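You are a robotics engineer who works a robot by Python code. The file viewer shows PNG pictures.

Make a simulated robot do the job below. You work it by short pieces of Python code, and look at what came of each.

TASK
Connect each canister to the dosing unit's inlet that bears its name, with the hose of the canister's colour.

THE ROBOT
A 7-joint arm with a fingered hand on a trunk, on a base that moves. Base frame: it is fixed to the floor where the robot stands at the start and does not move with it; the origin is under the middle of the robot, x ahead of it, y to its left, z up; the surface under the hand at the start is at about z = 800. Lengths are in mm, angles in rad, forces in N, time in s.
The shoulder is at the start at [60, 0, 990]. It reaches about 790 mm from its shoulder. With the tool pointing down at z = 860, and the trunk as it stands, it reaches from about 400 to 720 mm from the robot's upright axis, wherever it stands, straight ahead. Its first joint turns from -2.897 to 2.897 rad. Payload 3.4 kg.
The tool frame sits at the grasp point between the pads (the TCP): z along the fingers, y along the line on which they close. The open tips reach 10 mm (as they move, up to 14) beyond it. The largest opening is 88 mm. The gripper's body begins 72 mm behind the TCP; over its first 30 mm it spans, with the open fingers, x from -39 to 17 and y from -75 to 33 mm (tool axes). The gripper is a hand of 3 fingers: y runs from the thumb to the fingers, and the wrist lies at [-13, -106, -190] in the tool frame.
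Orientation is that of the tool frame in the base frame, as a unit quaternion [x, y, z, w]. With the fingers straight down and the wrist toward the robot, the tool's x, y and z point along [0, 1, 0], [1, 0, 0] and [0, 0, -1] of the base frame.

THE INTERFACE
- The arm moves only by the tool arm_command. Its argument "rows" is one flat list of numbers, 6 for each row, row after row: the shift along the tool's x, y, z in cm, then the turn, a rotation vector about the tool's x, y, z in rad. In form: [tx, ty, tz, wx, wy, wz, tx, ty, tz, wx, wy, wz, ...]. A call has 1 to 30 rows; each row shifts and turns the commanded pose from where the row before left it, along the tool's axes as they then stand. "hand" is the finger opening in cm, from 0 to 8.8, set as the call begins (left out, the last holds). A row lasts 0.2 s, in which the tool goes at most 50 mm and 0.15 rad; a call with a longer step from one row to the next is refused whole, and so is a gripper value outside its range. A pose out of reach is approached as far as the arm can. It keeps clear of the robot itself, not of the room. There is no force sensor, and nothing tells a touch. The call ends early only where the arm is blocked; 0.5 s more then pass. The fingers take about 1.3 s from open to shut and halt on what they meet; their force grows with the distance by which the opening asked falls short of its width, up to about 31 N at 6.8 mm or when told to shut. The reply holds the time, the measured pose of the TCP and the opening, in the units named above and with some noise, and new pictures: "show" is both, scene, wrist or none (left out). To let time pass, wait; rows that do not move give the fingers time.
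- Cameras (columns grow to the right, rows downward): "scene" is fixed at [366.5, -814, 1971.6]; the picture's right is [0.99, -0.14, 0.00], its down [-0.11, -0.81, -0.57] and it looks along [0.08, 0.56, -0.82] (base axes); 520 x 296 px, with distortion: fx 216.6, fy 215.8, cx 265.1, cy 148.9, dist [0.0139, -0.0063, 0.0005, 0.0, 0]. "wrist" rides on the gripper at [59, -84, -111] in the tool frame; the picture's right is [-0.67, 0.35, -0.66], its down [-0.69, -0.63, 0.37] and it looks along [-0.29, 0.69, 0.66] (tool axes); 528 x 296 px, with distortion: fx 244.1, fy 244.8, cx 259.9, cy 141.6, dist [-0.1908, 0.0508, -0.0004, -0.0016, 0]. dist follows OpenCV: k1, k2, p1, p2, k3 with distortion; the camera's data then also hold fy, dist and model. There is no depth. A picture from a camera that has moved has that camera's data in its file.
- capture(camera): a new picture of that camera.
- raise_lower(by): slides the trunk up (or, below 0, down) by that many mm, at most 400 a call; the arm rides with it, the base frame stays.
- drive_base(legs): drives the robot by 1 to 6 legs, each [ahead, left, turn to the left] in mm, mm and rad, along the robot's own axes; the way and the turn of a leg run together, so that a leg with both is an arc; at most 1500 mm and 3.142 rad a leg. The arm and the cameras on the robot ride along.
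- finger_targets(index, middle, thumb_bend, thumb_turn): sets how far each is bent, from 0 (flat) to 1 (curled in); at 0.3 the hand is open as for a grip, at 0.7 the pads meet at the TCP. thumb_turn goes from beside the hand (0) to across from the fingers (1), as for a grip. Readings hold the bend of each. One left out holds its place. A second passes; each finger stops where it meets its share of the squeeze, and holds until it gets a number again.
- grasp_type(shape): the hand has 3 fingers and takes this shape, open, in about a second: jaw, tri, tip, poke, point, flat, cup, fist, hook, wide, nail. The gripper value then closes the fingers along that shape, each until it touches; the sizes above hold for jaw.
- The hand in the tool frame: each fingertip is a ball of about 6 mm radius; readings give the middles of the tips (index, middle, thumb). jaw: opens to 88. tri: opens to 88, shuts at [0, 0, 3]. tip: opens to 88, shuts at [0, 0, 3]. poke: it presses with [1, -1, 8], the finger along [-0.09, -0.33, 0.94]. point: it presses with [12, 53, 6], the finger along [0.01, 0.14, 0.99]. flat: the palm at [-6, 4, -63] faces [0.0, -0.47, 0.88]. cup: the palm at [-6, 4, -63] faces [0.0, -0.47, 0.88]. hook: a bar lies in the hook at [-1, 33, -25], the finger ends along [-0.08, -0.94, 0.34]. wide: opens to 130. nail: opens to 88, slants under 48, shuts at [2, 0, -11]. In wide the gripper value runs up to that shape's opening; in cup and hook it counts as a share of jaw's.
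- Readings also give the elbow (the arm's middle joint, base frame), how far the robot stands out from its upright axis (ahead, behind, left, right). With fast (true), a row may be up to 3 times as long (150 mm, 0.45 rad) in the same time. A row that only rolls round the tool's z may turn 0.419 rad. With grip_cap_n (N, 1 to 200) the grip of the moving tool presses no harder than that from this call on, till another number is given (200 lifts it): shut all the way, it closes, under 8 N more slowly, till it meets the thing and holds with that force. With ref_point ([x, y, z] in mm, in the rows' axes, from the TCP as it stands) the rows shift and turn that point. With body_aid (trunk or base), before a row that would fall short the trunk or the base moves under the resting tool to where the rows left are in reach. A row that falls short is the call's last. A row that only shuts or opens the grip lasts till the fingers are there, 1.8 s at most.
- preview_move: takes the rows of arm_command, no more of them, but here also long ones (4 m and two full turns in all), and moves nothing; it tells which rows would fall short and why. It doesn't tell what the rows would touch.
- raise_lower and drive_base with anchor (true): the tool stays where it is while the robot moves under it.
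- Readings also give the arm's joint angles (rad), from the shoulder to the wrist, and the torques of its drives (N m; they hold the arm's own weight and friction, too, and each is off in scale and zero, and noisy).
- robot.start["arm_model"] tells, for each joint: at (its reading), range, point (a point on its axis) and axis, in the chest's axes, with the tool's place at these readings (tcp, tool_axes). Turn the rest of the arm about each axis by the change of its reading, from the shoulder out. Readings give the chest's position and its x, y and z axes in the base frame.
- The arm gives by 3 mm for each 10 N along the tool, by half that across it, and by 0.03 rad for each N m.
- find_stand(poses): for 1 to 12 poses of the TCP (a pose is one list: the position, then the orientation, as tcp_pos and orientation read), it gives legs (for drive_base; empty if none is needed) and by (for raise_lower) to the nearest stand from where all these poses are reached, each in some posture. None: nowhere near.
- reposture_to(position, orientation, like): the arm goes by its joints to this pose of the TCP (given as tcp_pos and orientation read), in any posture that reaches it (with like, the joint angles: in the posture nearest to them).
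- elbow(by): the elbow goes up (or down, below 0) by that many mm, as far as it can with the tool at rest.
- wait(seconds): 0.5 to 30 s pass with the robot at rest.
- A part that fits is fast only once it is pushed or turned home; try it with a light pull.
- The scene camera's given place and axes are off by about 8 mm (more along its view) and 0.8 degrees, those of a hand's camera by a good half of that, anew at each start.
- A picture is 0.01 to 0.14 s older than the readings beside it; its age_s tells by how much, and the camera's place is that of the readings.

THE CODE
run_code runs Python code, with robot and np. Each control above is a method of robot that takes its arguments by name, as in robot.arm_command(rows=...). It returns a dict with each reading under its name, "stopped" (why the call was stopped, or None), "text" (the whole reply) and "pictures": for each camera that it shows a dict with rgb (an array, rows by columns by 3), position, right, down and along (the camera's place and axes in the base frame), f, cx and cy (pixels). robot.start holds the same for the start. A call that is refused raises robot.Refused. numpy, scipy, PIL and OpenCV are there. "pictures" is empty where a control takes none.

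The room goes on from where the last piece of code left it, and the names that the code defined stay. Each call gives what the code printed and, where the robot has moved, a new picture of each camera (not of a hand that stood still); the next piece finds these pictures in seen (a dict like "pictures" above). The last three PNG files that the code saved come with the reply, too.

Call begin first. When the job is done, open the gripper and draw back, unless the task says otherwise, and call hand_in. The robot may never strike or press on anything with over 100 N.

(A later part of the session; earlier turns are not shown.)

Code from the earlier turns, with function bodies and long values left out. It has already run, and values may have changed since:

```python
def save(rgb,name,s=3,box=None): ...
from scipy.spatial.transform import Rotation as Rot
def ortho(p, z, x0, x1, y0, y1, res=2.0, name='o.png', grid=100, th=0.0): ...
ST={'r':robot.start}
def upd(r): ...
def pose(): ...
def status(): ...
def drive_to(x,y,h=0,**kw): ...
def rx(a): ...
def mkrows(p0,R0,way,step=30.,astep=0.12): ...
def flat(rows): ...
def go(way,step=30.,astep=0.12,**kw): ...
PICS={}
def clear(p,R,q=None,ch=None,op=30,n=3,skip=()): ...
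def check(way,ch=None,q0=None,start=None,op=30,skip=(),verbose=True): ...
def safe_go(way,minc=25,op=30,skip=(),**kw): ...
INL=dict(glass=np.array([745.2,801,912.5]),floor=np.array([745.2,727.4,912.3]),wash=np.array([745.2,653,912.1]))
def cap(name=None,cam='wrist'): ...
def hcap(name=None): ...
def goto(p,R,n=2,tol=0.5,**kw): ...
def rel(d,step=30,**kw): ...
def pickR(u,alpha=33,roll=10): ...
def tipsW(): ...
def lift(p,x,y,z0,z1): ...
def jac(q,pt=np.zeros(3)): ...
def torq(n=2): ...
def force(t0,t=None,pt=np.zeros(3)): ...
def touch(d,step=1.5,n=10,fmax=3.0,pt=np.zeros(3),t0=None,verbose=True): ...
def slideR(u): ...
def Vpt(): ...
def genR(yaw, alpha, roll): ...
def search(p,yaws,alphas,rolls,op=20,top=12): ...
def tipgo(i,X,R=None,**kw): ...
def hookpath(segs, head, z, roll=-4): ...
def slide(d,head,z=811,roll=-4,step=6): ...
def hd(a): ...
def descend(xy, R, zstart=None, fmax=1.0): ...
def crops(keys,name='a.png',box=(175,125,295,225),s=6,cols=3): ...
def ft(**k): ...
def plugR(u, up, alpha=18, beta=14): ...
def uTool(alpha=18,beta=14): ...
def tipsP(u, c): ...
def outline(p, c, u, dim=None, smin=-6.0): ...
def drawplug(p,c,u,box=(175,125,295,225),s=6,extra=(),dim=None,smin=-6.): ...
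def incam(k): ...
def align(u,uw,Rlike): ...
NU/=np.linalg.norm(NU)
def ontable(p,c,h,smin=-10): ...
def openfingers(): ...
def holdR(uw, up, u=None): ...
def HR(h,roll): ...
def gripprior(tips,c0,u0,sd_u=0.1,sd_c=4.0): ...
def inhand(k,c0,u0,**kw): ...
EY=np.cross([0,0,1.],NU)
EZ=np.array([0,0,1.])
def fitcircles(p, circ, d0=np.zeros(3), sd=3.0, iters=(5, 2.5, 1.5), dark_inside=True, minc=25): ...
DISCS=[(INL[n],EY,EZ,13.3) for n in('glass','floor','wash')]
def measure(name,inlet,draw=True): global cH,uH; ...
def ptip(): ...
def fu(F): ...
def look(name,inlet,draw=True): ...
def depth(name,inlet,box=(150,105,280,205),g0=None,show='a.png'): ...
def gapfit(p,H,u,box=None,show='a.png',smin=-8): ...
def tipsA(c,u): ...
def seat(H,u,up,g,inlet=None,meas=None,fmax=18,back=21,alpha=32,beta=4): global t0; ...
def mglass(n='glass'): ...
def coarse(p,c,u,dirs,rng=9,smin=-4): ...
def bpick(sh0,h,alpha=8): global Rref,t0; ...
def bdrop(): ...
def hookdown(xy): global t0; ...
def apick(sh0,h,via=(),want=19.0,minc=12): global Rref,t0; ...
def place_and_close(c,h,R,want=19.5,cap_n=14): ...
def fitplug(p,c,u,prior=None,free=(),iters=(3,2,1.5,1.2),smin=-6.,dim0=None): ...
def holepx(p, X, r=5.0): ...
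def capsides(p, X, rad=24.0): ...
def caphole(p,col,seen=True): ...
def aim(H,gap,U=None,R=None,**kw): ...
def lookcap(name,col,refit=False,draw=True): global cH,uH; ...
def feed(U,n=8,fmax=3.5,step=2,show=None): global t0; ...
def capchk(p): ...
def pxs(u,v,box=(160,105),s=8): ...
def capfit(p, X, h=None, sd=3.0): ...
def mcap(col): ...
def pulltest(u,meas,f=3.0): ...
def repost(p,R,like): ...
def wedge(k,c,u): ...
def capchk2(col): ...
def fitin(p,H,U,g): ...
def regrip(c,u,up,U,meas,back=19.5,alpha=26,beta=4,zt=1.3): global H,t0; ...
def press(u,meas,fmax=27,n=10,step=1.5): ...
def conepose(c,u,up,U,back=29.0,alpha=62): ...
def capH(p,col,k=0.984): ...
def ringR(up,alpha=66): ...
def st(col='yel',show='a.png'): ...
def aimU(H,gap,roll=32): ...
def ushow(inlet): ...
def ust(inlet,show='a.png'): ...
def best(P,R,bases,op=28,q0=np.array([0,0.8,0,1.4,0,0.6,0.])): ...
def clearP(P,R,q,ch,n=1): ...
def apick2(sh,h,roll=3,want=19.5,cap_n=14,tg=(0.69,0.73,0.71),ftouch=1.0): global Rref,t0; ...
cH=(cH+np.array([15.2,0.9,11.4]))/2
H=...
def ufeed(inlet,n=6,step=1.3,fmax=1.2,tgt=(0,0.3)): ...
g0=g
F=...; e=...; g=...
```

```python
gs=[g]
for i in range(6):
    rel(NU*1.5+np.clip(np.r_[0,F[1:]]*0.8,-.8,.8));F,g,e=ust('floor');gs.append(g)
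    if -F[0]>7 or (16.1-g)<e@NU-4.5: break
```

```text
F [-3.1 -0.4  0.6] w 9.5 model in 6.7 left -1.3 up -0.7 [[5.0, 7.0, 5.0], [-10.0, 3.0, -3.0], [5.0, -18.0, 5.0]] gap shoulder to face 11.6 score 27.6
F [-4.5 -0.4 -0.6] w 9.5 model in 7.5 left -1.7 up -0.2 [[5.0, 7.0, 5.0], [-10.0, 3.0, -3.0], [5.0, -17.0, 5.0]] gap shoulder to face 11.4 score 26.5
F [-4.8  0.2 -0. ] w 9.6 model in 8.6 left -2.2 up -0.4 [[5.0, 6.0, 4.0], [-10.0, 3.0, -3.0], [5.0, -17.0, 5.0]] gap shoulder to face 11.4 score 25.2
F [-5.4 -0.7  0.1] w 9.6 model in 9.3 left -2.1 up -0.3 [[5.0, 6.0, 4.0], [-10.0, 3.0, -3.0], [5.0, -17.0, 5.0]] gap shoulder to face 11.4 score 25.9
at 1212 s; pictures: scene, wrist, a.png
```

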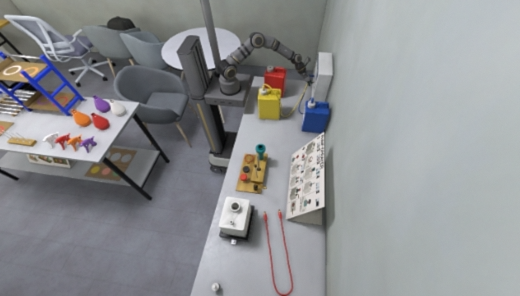

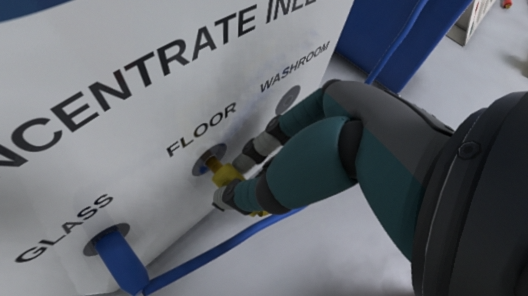

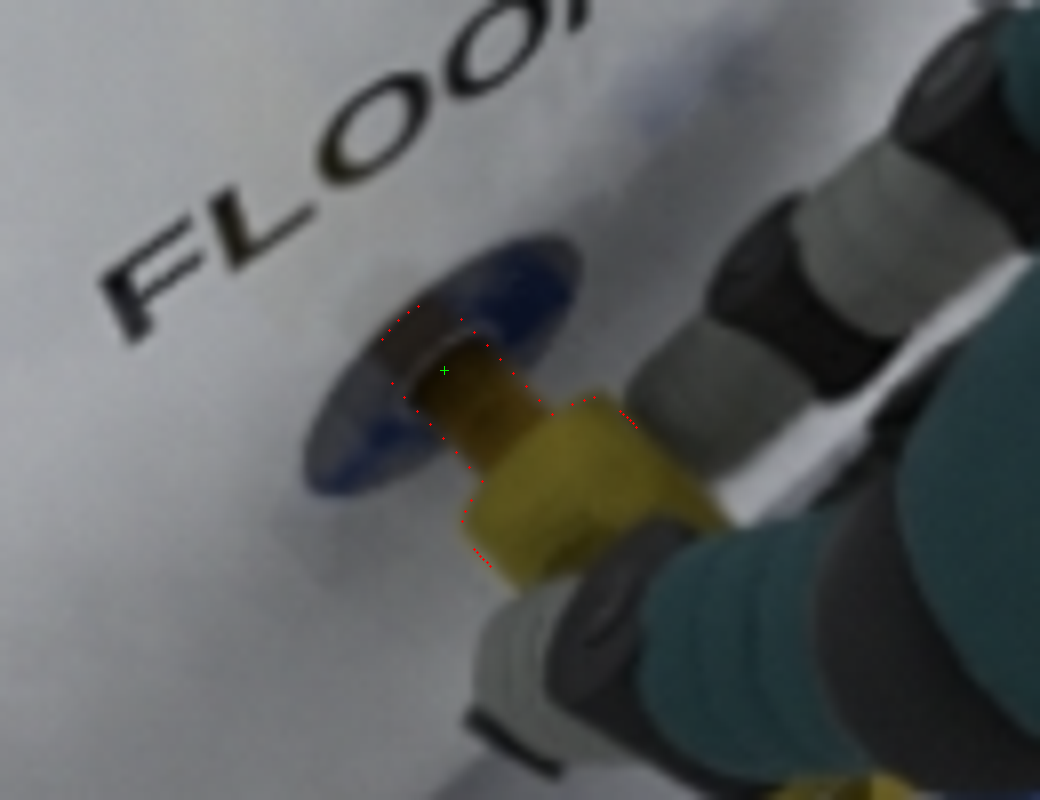

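```python
def rock(axis,deg,inlet='floor',adv=0.0):
    p=cap('s');Hh=INL[inlet]+fitcircles(p,DISCS)[0];p0,R0=p['tcp'];piv=Hh+NU*3;Q=Rot.from_rotvec(np.array(axis,float)*np.radians(deg)).as_matrix()
    upd(robot.arm_command(rows=flat(mkrows(p0,R0,[(piv+Q@(p0-piv)+NU*adv,Q@R0)],4,0.03))));print('rock',np.round(axis,1),deg,end=' ');return ust(inlet)
g0=g
for ax,dg in ((EY,4),(EY,-8),(EY,4)):
    F,g,e=rock(ax,dg)
    if g<g0-1.5: break
```

```text
rock [ 0.  1. -0.] 4 F [-1.7 -0.8 -0.9] w 9.9 model in 11.7 left -1.9 up -0.9 [[5.0, 6.0, 4.0], [-9.0, 2.0, -4.0], [5.0, -17.0, 5.0]] gap shoulder to face 8.2 score 20.0
at 1213 s; pictures: scene, wrist, a.png
```

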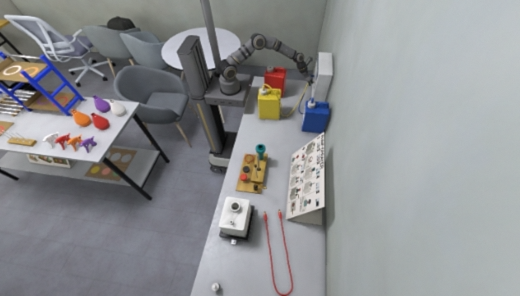

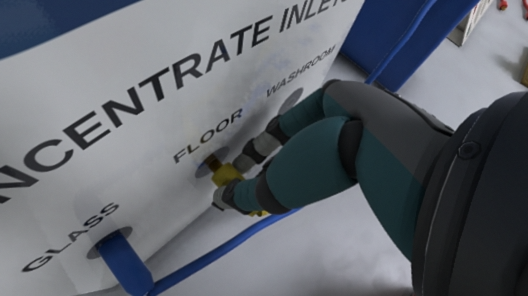

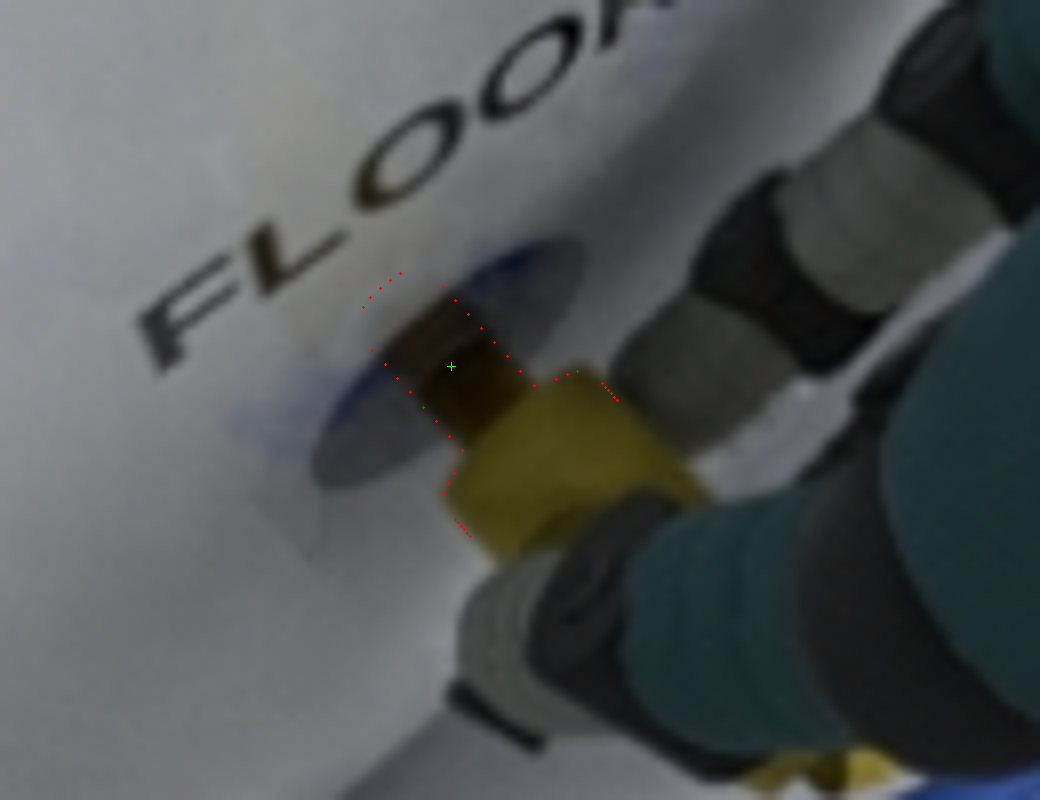

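```python
F,g,e=rock(EY,2,adv=1.0);print(clear(*pose(),ST['r']['joint angles'],op=15))
for i in range(4):
    rel(NU*1.4+np.clip(np.r_[0,F[1:]]*0.6,-.8,.8));F,g,e=ust('floor')
    if -F[0]>5.2: break
print(clear(*pose(),ST['r']['joint angles'],op=15),tipsW())
```

```text
rock [ 0.  1. -0.] 2 F [-2.8 -1.  -0.7] w 9.9 model in 12.9 left -1.9 up -1.3 [[5.0, 6.0, 4.0], [-9.0, 2.0, -4.0], [5.0, -17.0, 5.0]] gap shoulder to face 7.0 score 20.7
[(3, 'unit', 'fi'), (42, 'redtop', 'fore'), (75, 'red', 'fore')]
F [-3.4 -0.4 -0.5] w 9.9 model in 12.9 left -1.9 up -1.5 [[5.0, 6.0, 4.0], [-9.0, 2.0, -4.0], [5.0, -17.0, 5.0]] gap shoulder to face 7.0 score 18.4
F [-3.7 -0.3 -0.5] w 9.8 model in 14.2 left -2.2 up -1.3 [[5.0, 6.0, 4.0], [-9.0, 2.0, -4.0], [3.0, -18.0, 6.0]] gap shoulder to face 6.6 score 17.4
F [-3.8 -0.6 -0.4] w 9.7 model in 15.0 left -2.2 up -1.6 [[5.0, 6.0, 4.0], [-9.0, 2.0, -4.0], [3.0, -18.0, 6.0]] gap shoulder to face 6.6 score 19.7
F [-4.6 -0.2  0.7] w 9.7 model in 16.7 left -2.3 up -1.7 [[5.0, 6.0, 4.0], [-10.0, 1.0, -3.0], [3.0, -19.0, 5.0]] gap shoulder to face 6.6 score 17.4
[(-1, 'unit', 'fi'), (43, 'redtop', 'fore'), (75, 'red', 'fore')] [[736.768 705.891 909.262]
 [719.435 704.124 909.831]
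 [727.193 727.598 914.117]]
at 1219 s; pictures: scene, wrist, a.png
```

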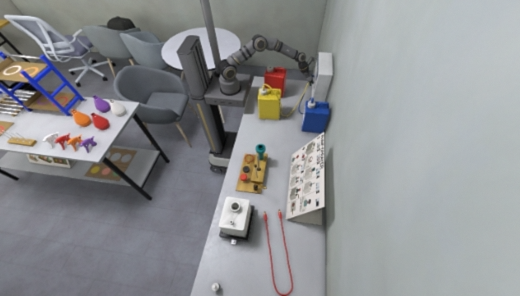

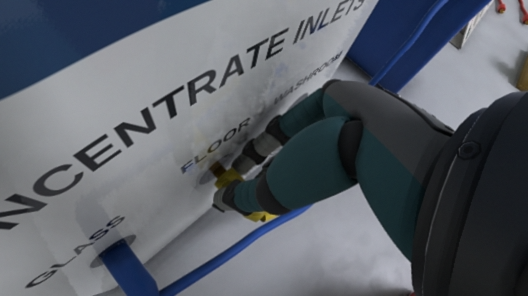

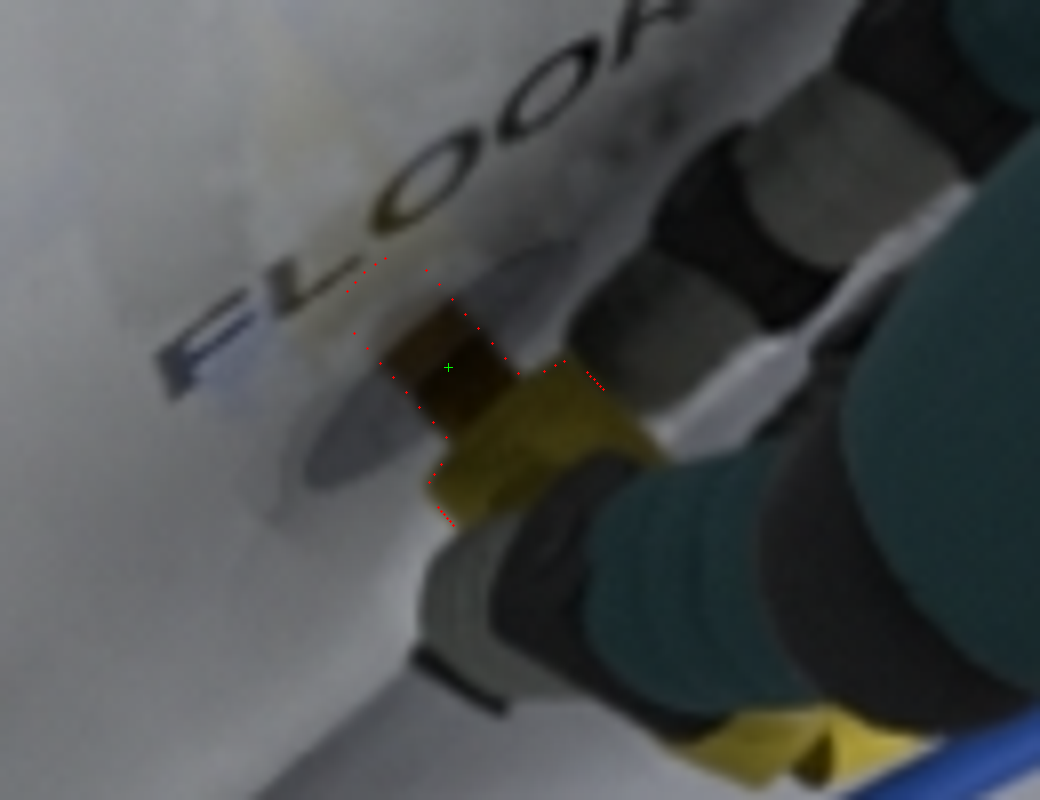

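```python
rel(-NU*2.0);F,g,e=ust('floor',show=None)
upd(robot.arm_command(rows=[0]*18,hand=3.4,grip_cap_n=200))
p=cap('uf9');H=INL['floor']+fitcircles(p,DISCS)[0];p,H,g=gapfit(p,H,NU,smin=-3,show='b.png')
R1=plugR(NU,rx(30)@[0,0,1],32,4);p1=H-NU*(g+22.5)-R1@np.array([0,0,0.0])
print(check([(p1,R1)],op=34)[0][1],p1,pose()[0])
```

```text
F [-2.4 -0.2  0.1] w 9.7 model in 16.7 left -2.4 up -1.8 [[5.0, 6.0, 4.0], [-10.0, 2.0, -3.0], [3.0, -19.0, 5.0]] gap shoulder to face 6.4 score 18.0
gap shoulder to face 6.4 score 20.1
  -> [717. 717. 909.] ikerr 0.0 q [-0.73  0.96 -0.42  1.28 -0.12  0.63  2.45] worst (13, 'unit', 'fi')
(13, 'unit', 'fi') [717.213 717.065 909.251] [726.15 708.12 912.9 ]
at 1222 s; pictures: scene, wrist, b.png
```

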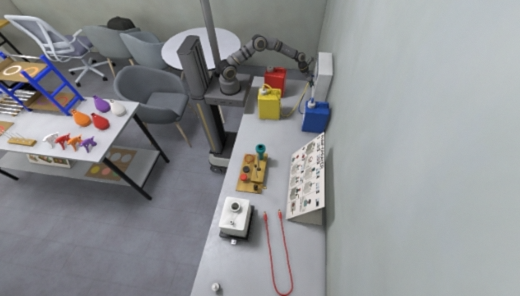

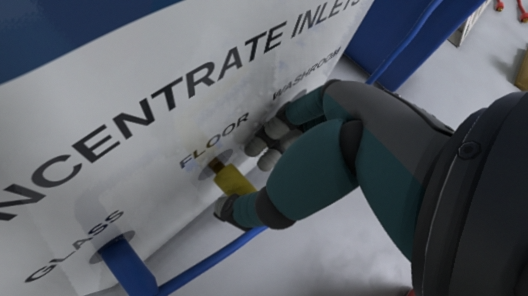

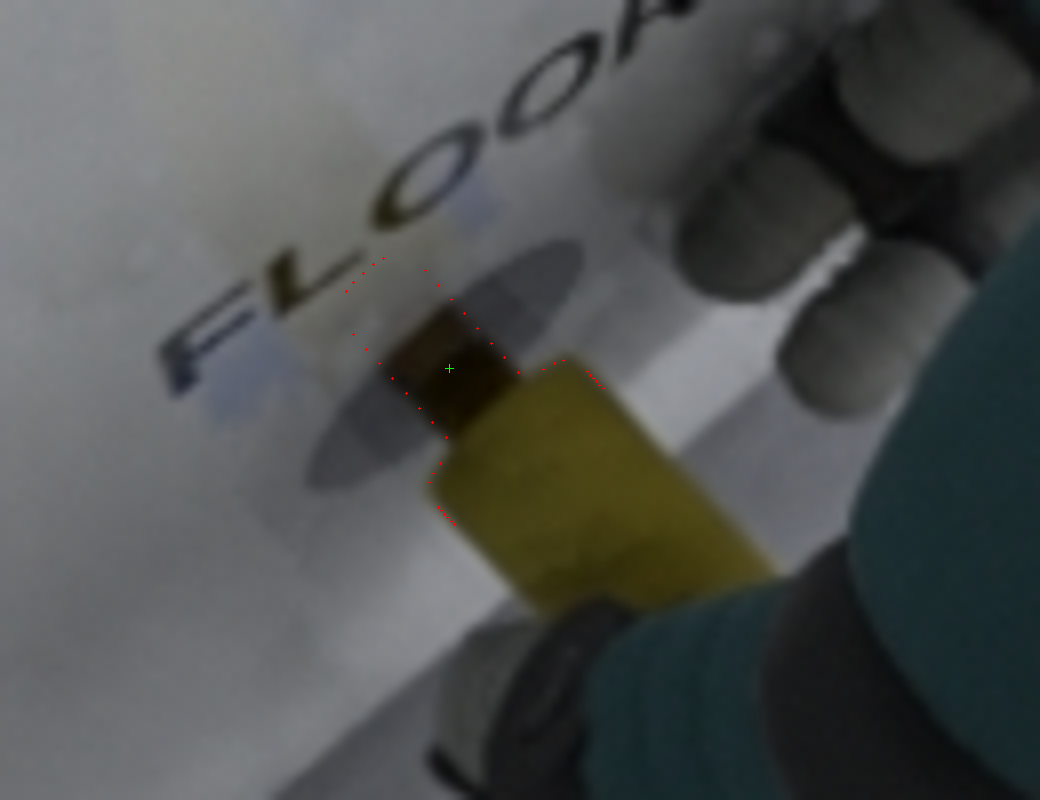

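```python
p0,R0=PICS['uf9']['tcp'];upd(robot.arm_command(rows=flat(mkrows(p0,R0,[(p1,R1)],4,0.05))))
p=cap('uf10');H=INL['floor']+fitcircles(p,DISCS)[0];p,H,g=gapfit(p,H,NU,smin=-24,show='b.png');p0,R0=p['tcp']
err=H-NU*(g+22.5)-p0;print('err',err.round(1));c,u=fitin(p,H,NU,g)
if np.linalg.norm(err)>1.2: rel(err)
print(tipsA(H-NU*g,NU)[0],clear(*pose(),ST['r']['joint angles'],op=34))
```

```text
gap shoulder to face 6.4 score 37.8
err [-2.2  1.4 -0.6]
plug [-6.7 -0.1  0.7] [ 0.999  0.    -0.036] 0.2
[[-13.6  22.7   0.2]
 [-26.5  24.3   7.1]
 [-22.  -23.5   3.7]] [(23, 'unit', 'cam'), (32, 'redtop', 'fore'), (62, 'red', 'w2')]
at 1225 s; pictures: scene, wrist, b.png
```

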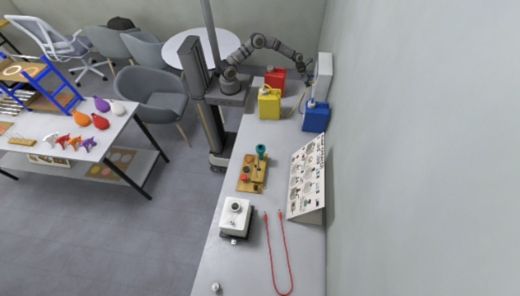

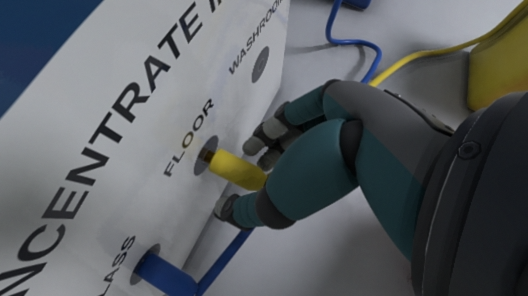

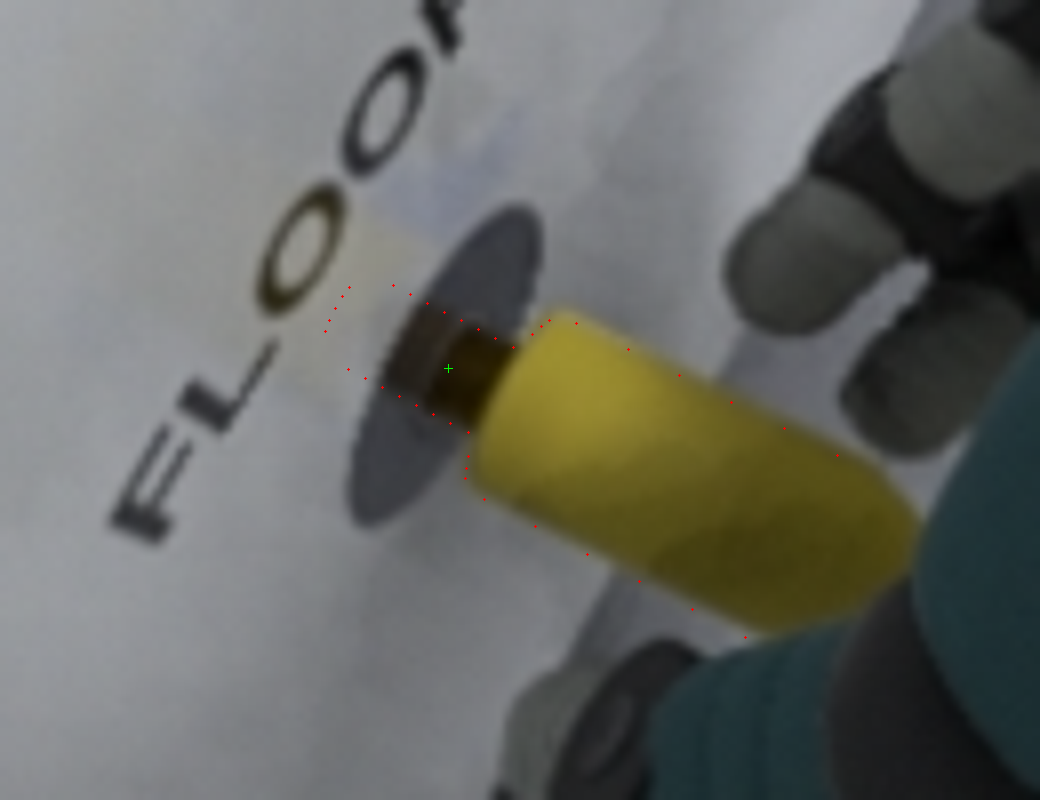

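```python
_,n_,w_=tipsA(H-NU*g,NU);rel(-w_*1.1);print(tipsA(H-NU*g,NU)[0]);t0=torq(2)
upd(robot.arm_command(rows=[0]*18,hand=0,grip_cap_n=200));print(tipsA(H-NU*g,NU)[0],ST['r']['width'],force(t0,torq(1)).round(1))
if ST['r']['width']>7: ok=press(NU,lambda:mglass('floor'),fmax=25,n=10);print(ok)
```

```text
[[-15.1  22.6  -0.1]
 [-28.   24.2   6.8]
 [-23.4 -23.6   3.4]]
[[-14.6  11.4  -1.5]
 [-29.5   9.8   7.2]
 [-24.6  -9.9   2.9]] 8.4 [-3.6  0.6 -3.5]
at 1229 s; pictures: scene, wrist
```

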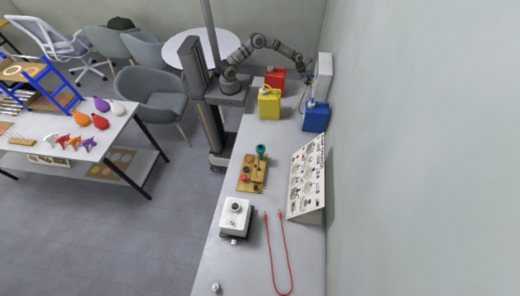

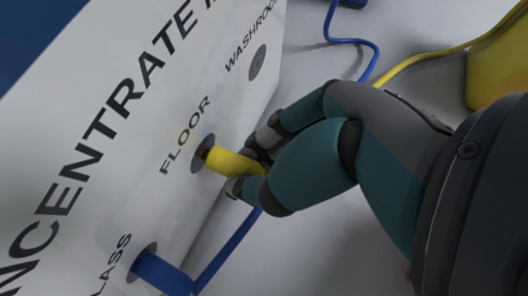

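```python
F=force(t0,torq(1));print(F.round(1),ST['r']['width'],ST['r']['fingertips']);p,H2,g2=mglass('floor');print(tipsA(H-NU*g2,NU)[0])
```

```text
[-4.   0.6 -3.3] 4.9 [[6.1, 11.4, 4.5], [-5.5, 5.5, 2.9], [1.3, -9.0, 1.9]]
gap shoulder to face 5.6 score 34.9
[[-18.1  12.3   0.1]
 [-29.1   7.6   5.5]
 [-24.8  -7.6   2.8]]
at 1230 s; pictures: scene, wrist, a.png
```

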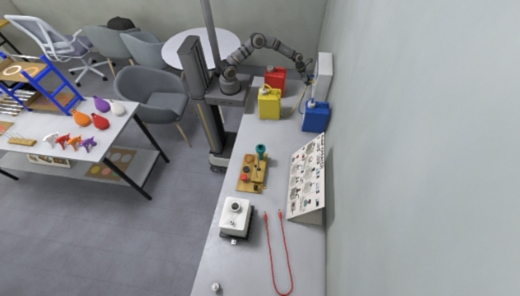

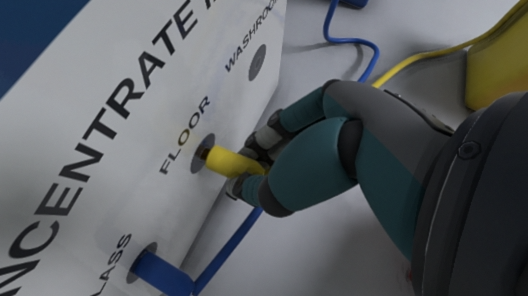

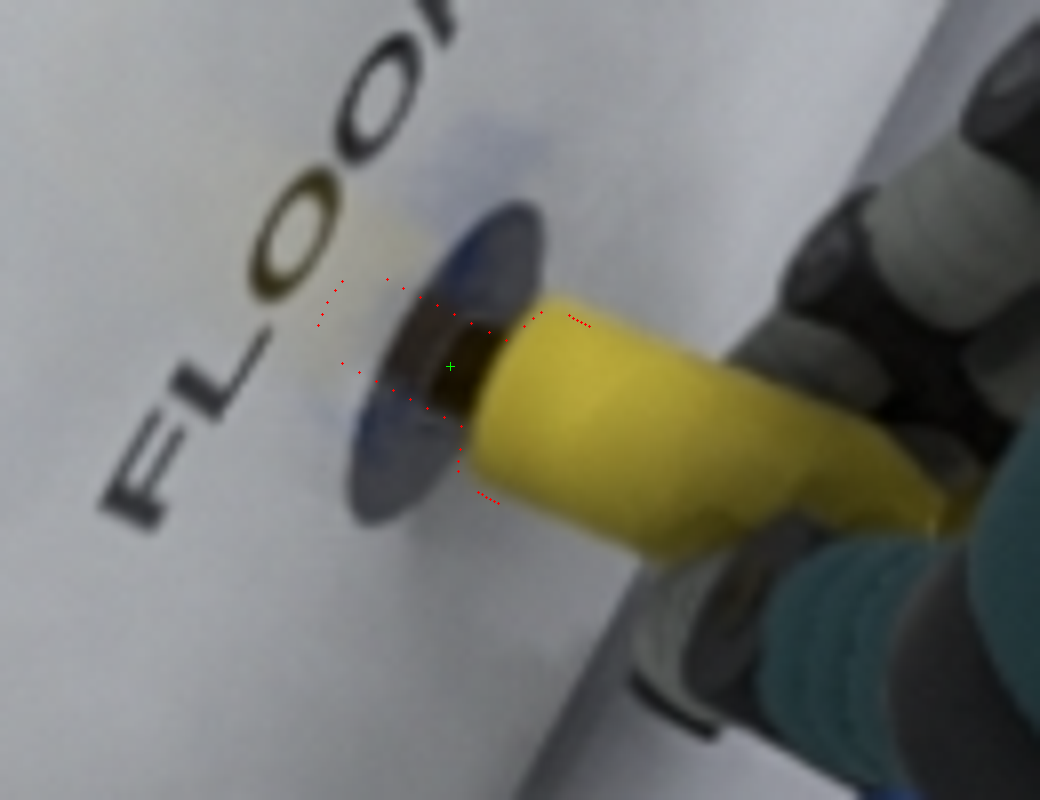

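```python
upd(robot.arm_command(rows=[0]*18,hand=2.6,grip_cap_n=200))
p,H,g=mglass('floor');p0,R0=p['tcp'];tgt=H-NU*(g+21.5)-w_*2.6;print('err',(tgt-p0).round(1))
upd(robot.arm_command(rows=flat(mkrows(p0,R0,[(tgt,R1)],3,0.05))))
p,H,g=mglass('floor');print('err',(H-NU*(g+21.5)-w_*2.6-p['tcp'][0]).round(1));print(tipsA(H-NU*g,NU)[0]);t0=torq(2)
ft(index=0.61,middle=0.63,thumb_bend=0.63);print(force(t0,torq(1)).round(1))
ft(index=0.69,middle=0.72,thumb_bend=0.73);print(tipsA(H-NU*g,NU)[0],force(t0,torq(1)).round(1),force(t0,torq(1)).round(1),ST['r']['width']);p,H2,g2=mglass('floor')
```

```text
gap shoulder to face 6.0 score 38.2
err [ 1.8 -1.5  1.8]
gap shoulder to face 6.0 score 34.5
err [-0.2 -0.6 -0.5]
[[-13.8  17.   -1.6]
 [-26.1  18.    4.8]
 [-20.6 -22.2   1.6]]
{'index': 0.61, 'middle': 0.63, 'thumb_bend': 0.63} -> [0.6, 0.63, 0.63, 1.0] [[5.6, 16.2, 4.7], [-9.4, 14.1, 3.1], [0.7, -15.0, 2.9]] 16.6
[-0.  0.  0.]
{'index': 0.69, 'middle': 0.72, 'thumb_bend': 0.73} -> [0.63, 0.68, 0.7, 1.0] [[4.0, 10.8, 5.4], [-9.9, 7.9, 5.0], [1.1, -12.2, 4.8]] 8.3
[[-15.7   9.6  -2.6]
 [-27.8   8.3   4.6]
 [-20.  -12.9   1. ]] [-0.7  1.4  1.2] [-0.5  1.5  1.1] 8.3
gap shoulder to face 6.0 score 35.3
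at 1236 s; pictures: scene, wrist, a.png
```

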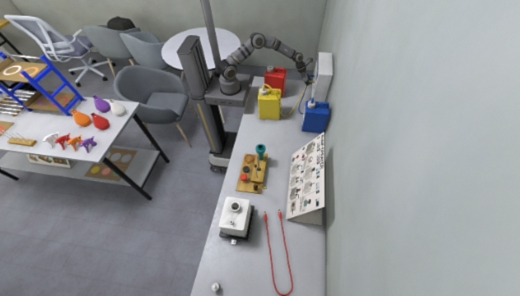

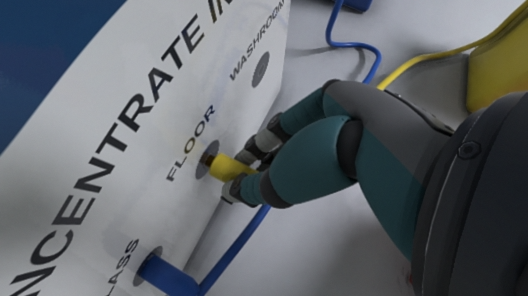

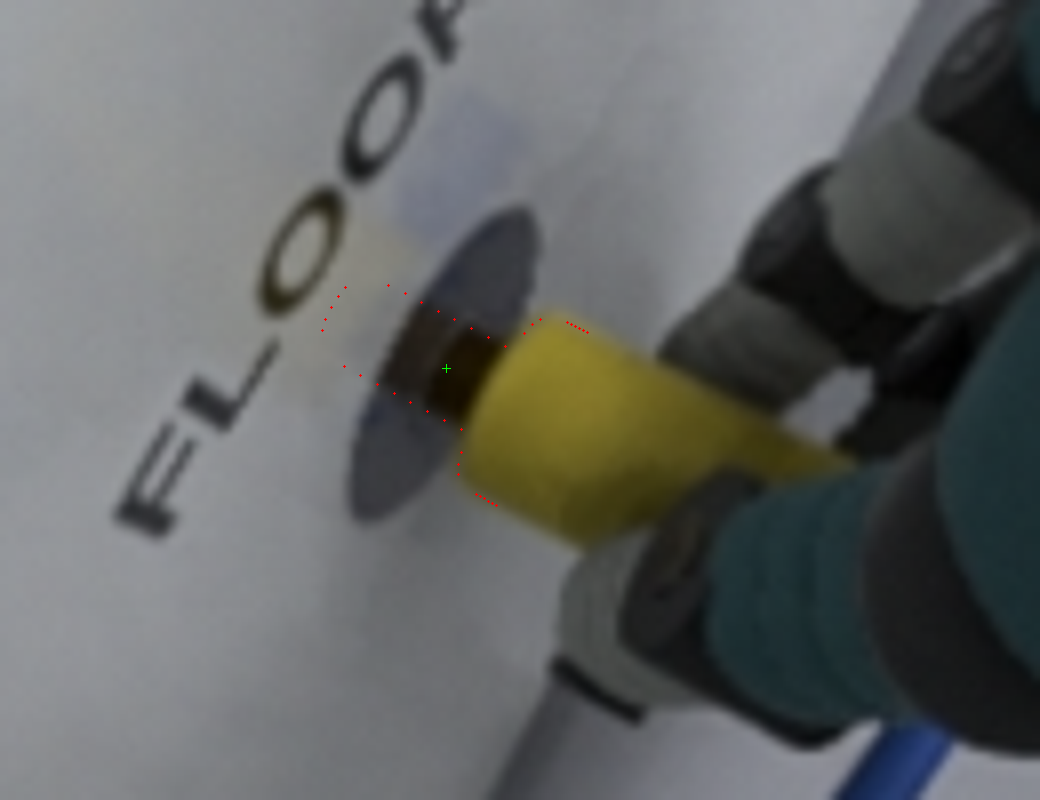

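```python
def upress(inlet,n=10,fmax=24,step=1.5):
    F=force(t0,torq(1));fm=0
    for i in range(n):
        lat=F-NU*(F@NU);rel(NU*step+np.clip(lat*0.3,-1,1));F=force(t0,torq(1));p=cap('s');Hh=INL[inlet]+fitcircles(p,DISCS)[0];e=p['tcp'][0]-Hh
        print('F',F.round(1),'w',ST['r']['width'],'tcp-H',e.round(1),np.array(ST['r']['fingertips']).round(0).tolist(),end=' ');_,_,g=gapfit(p,Hh,NU,smin=-3)
        if g<1.2 or -F@NU>fmax or (fm>6 and -F@NU<fm*0.6) or -e@NU-g<15.5: break
        fm=max(fm,-F@NU)
    print(clear(*pose(),ST['r']['joint angles'],op=15));return F,g
F,g=upress('floor')
```

```text
F [-3.   1.   0.7] w 8.3 tcp-H [-27.4  -0.4   3.5] [[4.0, 11.0, 5.0], [-10.0, 8.0, 5.0], [1.0, -12.0, 5.0]] gap shoulder to face 6.0 score 37.1
F [-4.8  0.8  0.4] w 8.3 tcp-H [-26.8  -0.7   3.3] [[4.0, 11.0, 5.0], [-10.0, 8.0, 5.0], [1.0, -12.0, 5.0]] gap shoulder to face 6.0 score 33.1
F [-6.5  1.1 -0.1] w 8.4 tcp-H [-25.9  -1.6   3.3] [[4.0, 11.0, 5.0], [-10.0, 8.0, 5.0], [-0.0, -12.0, 4.0]] gap shoulder to face 5.6 score 32.0
F [-8.9  0.6 -0.4] w 8.4 tcp-H [-24.6  -1.4   3.1] [[4.0, 11.0, 5.0], [-10.0, 8.0, 5.0], [-0.0, -12.0, 4.0]] gap shoulder to face 4.8 score 34.0
F [-10.4   0.4  -1.1] w 8.4 tcp-H [-23.9  -1.2   3.6] [[4.0, 11.0, 5.0], [-10.0, 8.0, 5.0], [-1.0, -12.0, 3.0]] gap shoulder to face 4.2 score 33.2
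F [-7.9 -0.   0. ] w 8.4 tcp-H [-21.6  -0.7   3.1] [[4.0, 11.0, 5.0], [-10.0, 8.0, 5.0], [-0.0, -12.0, 4.0]] gap shoulder to face 1.6 score 27.3
F [-8.2 -0.1  0.4] w 8.4 tcp-H [-20.1  -0.8   3.5] [[4.0, 11.0, 5.0], [-10.0, 8.0, 5.0], [-0.0, -12.0, 4.0]] gap shoulder to face 0.2 score 18.3
[(14, 'unit', 'cam'), (37, 'redtop', 'fore'), (71, 'red', 'fore')]
at 1245 s; pictures: scene, wrist, a.png
```

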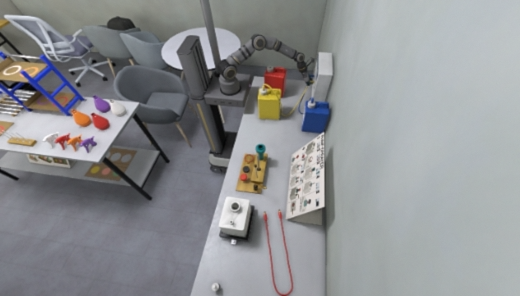

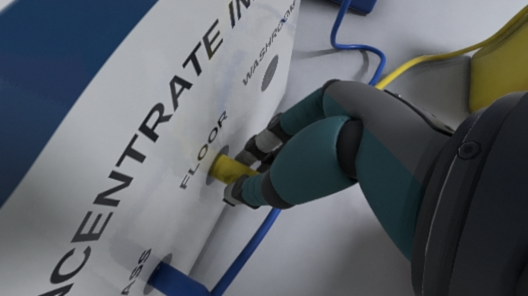

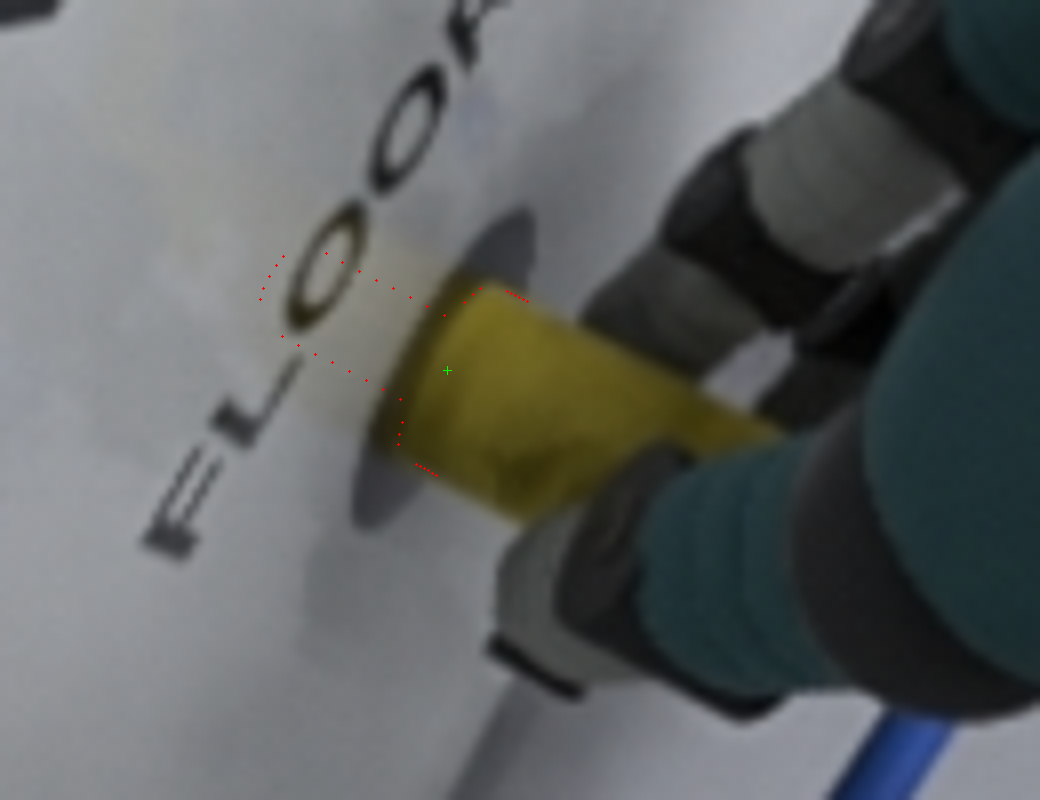

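```python
def ust2(inlet):
    F=force(t0,torq(1));p=cap('s');Hh=INL[inlet]+fitcircles(p,DISCS)[0];e=p['tcp'][0]-Hh
    print('F',F.round(1),'w',ST['r']['width'],'tcp-H',e.round(1),end=' ');_,_,g=gapfit(p,Hh,NU,smin=-3);return F,g
for i in range(2):
    rel(NU*1.4);F,g=ust2('floor')
    if -F[0]>14: break
rel(-NU*3,step=2);F,g=ust2('floor')
for i in range(8):
    rel(-NU*1.1);F,g=ust2('floor')
    if F[0]>2.5: break
```

```text
F [-9.3 -0.1 -1.1] w 8.4 tcp-H [-19.9  -0.9   3.7] gap shoulder to face -0.0 score 18.7
F [-11.3  -0.1  -0.5] w 8.4 tcp-H [-19.5  -1.1   3.4] gap shoulder to face -0.0 score 17.9
F [-5.6 -0.9  0.5] w 8.4 tcp-H [-20.3  -0.8   3.2] gap shoulder to face 0.2 score 19.6
F [-4.   0.2  0.3] w 8.4 tcp-H [-20.5  -0.9   3.2] gap shoulder to face 0.2 score 18.8
F [-2.4 -0.6 -1. ] w 8.3 tcp-H [-20.7  -0.9   3.4] gap shoulder to face 0.2 score 19.9
F [-1.8 -0.7 -1.2] w 8.3 tcp-H [-20.9  -0.9   3.6] gap shoulder to face 0.2 score 20.0
F [-0.8 -2.   0.1] w 8.3 tcp-H [-21.2  -0.5   3.4] gap shoulder to face 0.2 score 21.8
F [ 2.2 -2.   0.7] w 8.3 tcp-H [-21.6  -0.4   2.7] gap shoulder to face 0.2 score 21.5
F [ 2.5 -1.2  1.3] w 8.3 tcp-H [-21.8  -0.5   2.6] gap shoulder to face 0.2 score 21.6
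at 1254 s; pictures: scene, wrist, a.png
```

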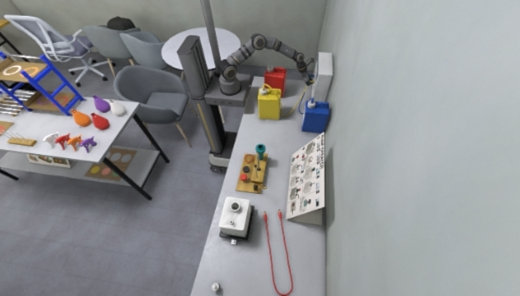

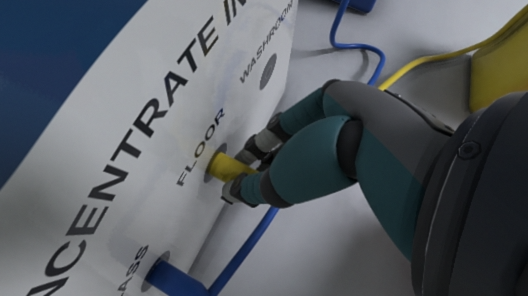

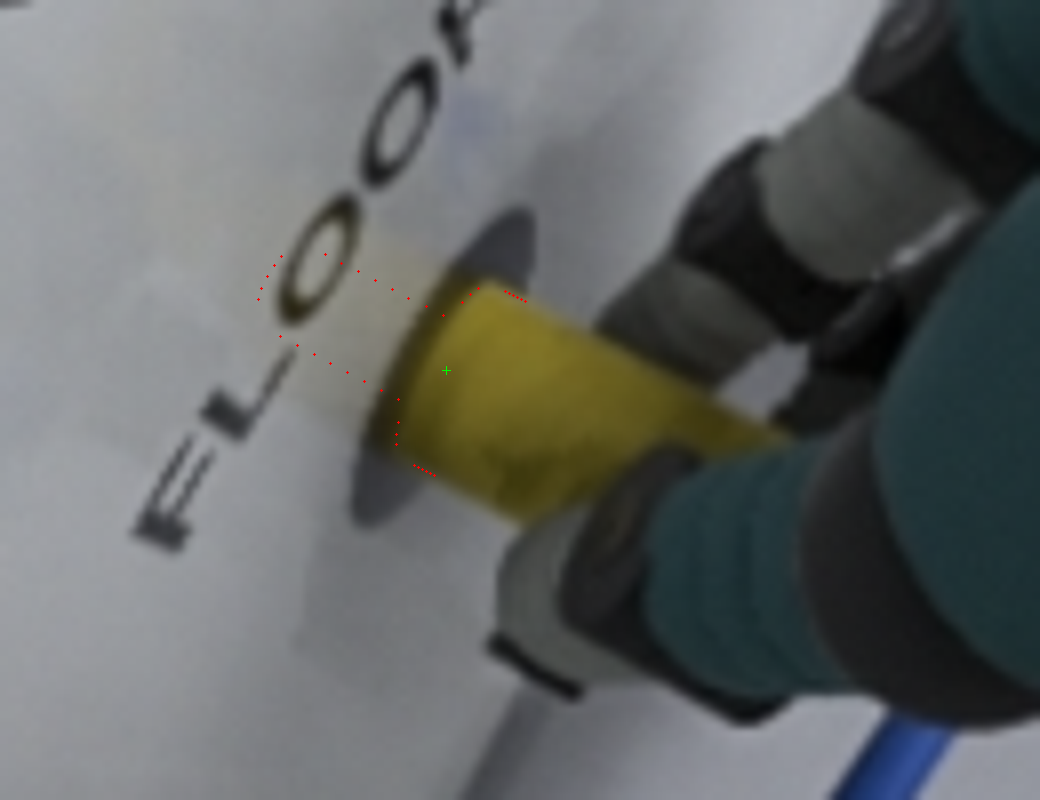

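```python
rel(NU*1.5);upd(robot.arm_command(rows=[0]*18,hand=3.0,grip_cap_n=200))
p0,R0=pose();go([(p0-R0[:,2]*25,None),(p0-R0[:,2]*45+[-15,0,40],None)],step=12);status()
p=cap('uf11');save(p['rgb'],'a.png',2);gapfit(p,INL['floor']+fitcircles(p,DISCS)[0],NU,smin=-3,show=None);gapfit(p,INL['glass']+fitcircles(p,DISCS)[0],NU,smin=-3,show=None)
r=safe_go([([640,640,1060],genR(30,12,-15))],op=30);p2=cap('uf12');save(p2['rgb'],'b.png',2)
ps=cap('sc',cam='scene');save(ps['rgb'],'c.png',7,box=(215,25,355,165))
```

```text
t 1257.7 tcpT [686.2 696.9 984.7] x [ 0.846 -0.21   0.491] y [ 0.052 -0.882 -0.467] z [ 0.531  0.421 -0.735] w 31.1 
 q [-0.78, 0.667, -0.45, 1.506, -0.183, 0.679, 2.421] base [ 95.006 517.459  -0.013] chestz 1110.0 elbow [ 295.  632. 1293.]
gap shoulder to face 0.4 score 25.2
gap shoulder to face 0.8 score 11.8
at 1260 s; pictures: scene, wrist, a.png, b.png, c.png
```

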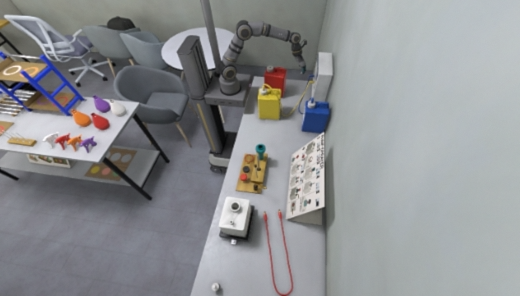

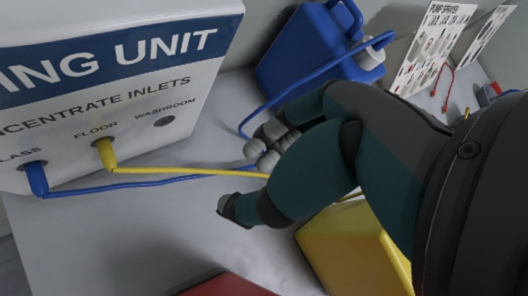

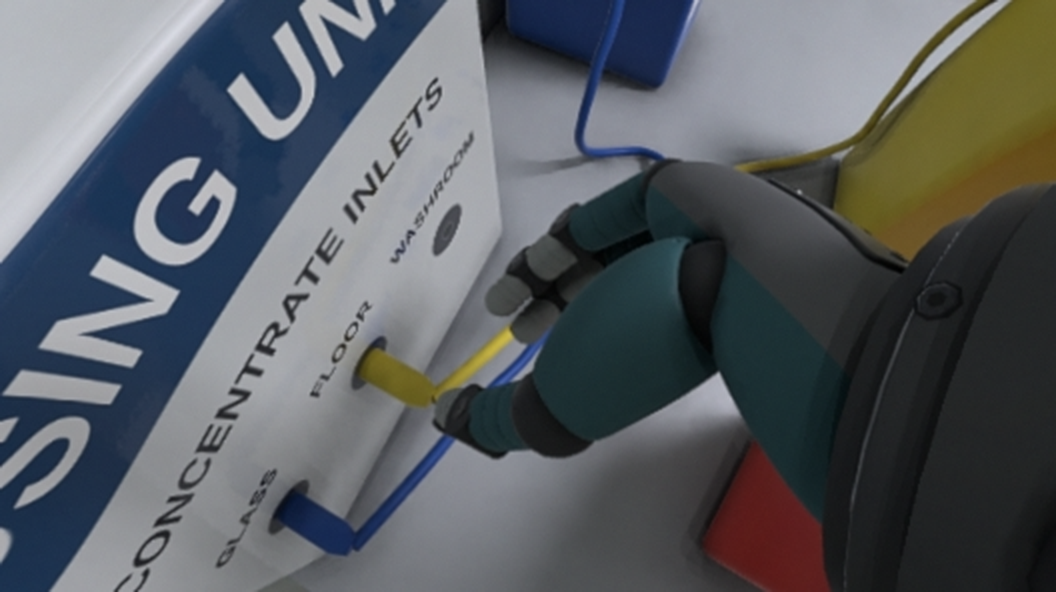

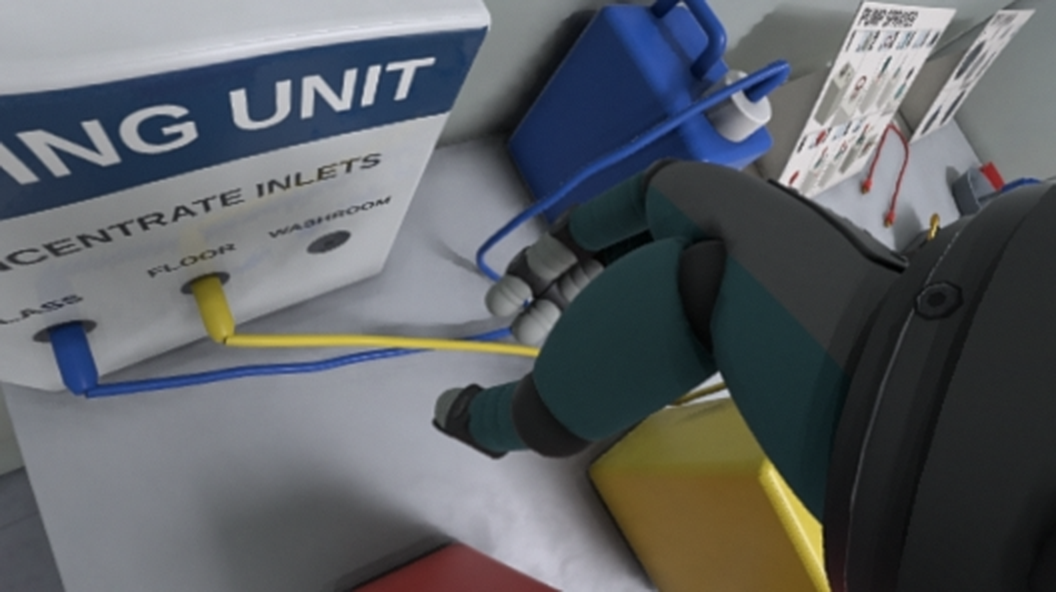

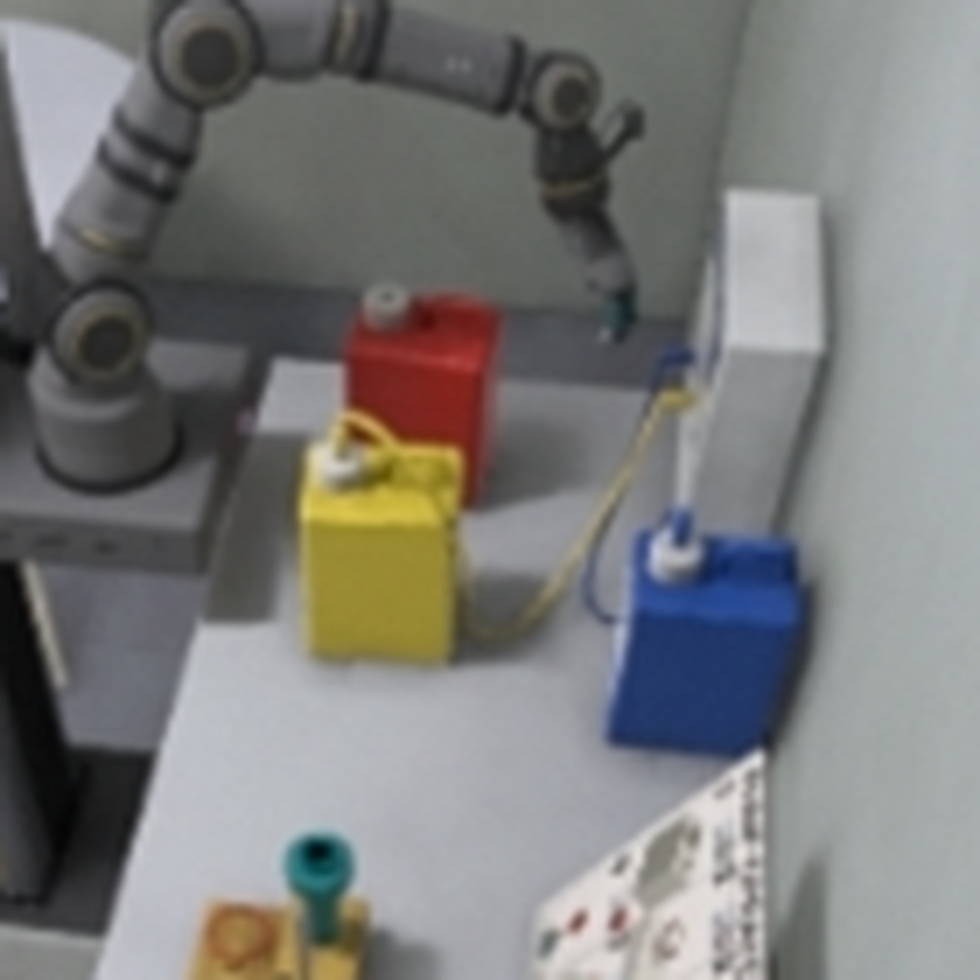

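```python
r=safe_go([([570,560,1250],genR(90,0,0))],op=30);status()
r=drive_to(40,-220);status();print(r['stopped'])
r=safe_go([([570,-300,1100],genR(90,0,-10))],op=30);status()
p=cap('r1');save(p['rgb'],'a.png',2);ortho(p,805,380,760,-520,-60,0.5,'b.png',50)
ps=cap('sc',cam='scene');save(ps['rgb'],'c.png',6,box=(195,135,355,296))
```

```text
t 1262.3 tcpT [ 570.1  559.5 1248.8] x [-0.     1.     0.002] y [1.    0.    0.004] z [ 0.004  0.002 -1.   ] w 31.1 
 q [-0.476, -0.106, -0.335, 1.571, -0.127, 1.026, 0.155] base [ 95.006 517.459  -0.013] chestz 1110.0 elbow [ 163.  502. 1373.]
t 1266.5 tcpT [ 518.7 -184.1 1249.9] x [0.004 1.    0.003] y [ 1.    -0.004  0.002] z [ 0.002  0.003 -1.   ] w 31.1 
 q [-0.476, -0.106, -0.335, 1.573, -0.127, 1.028, 0.157] base [  41.706 -227.499   -0.013] chestz 1110.5 elbow [ 108. -236. 1372.]
None
t 1268.4 tcpT [ 567.7 -300.4 1099.4] x [-0.001  1.    -0.001] y [ 0.986  0.001 -0.168] z [-0.168 -0.002 -0.986] w 31.1 
 q [-0.209, 0.271, -0.485, 1.597, 0.311, 0.855, -0.393] base [  41.649 -227.308   -0.013] chestz 1110.5 elbow [ 199. -224. 1357.]
at 1268 s; pictures: scene, wrist, a.png, b.png, c.png
```

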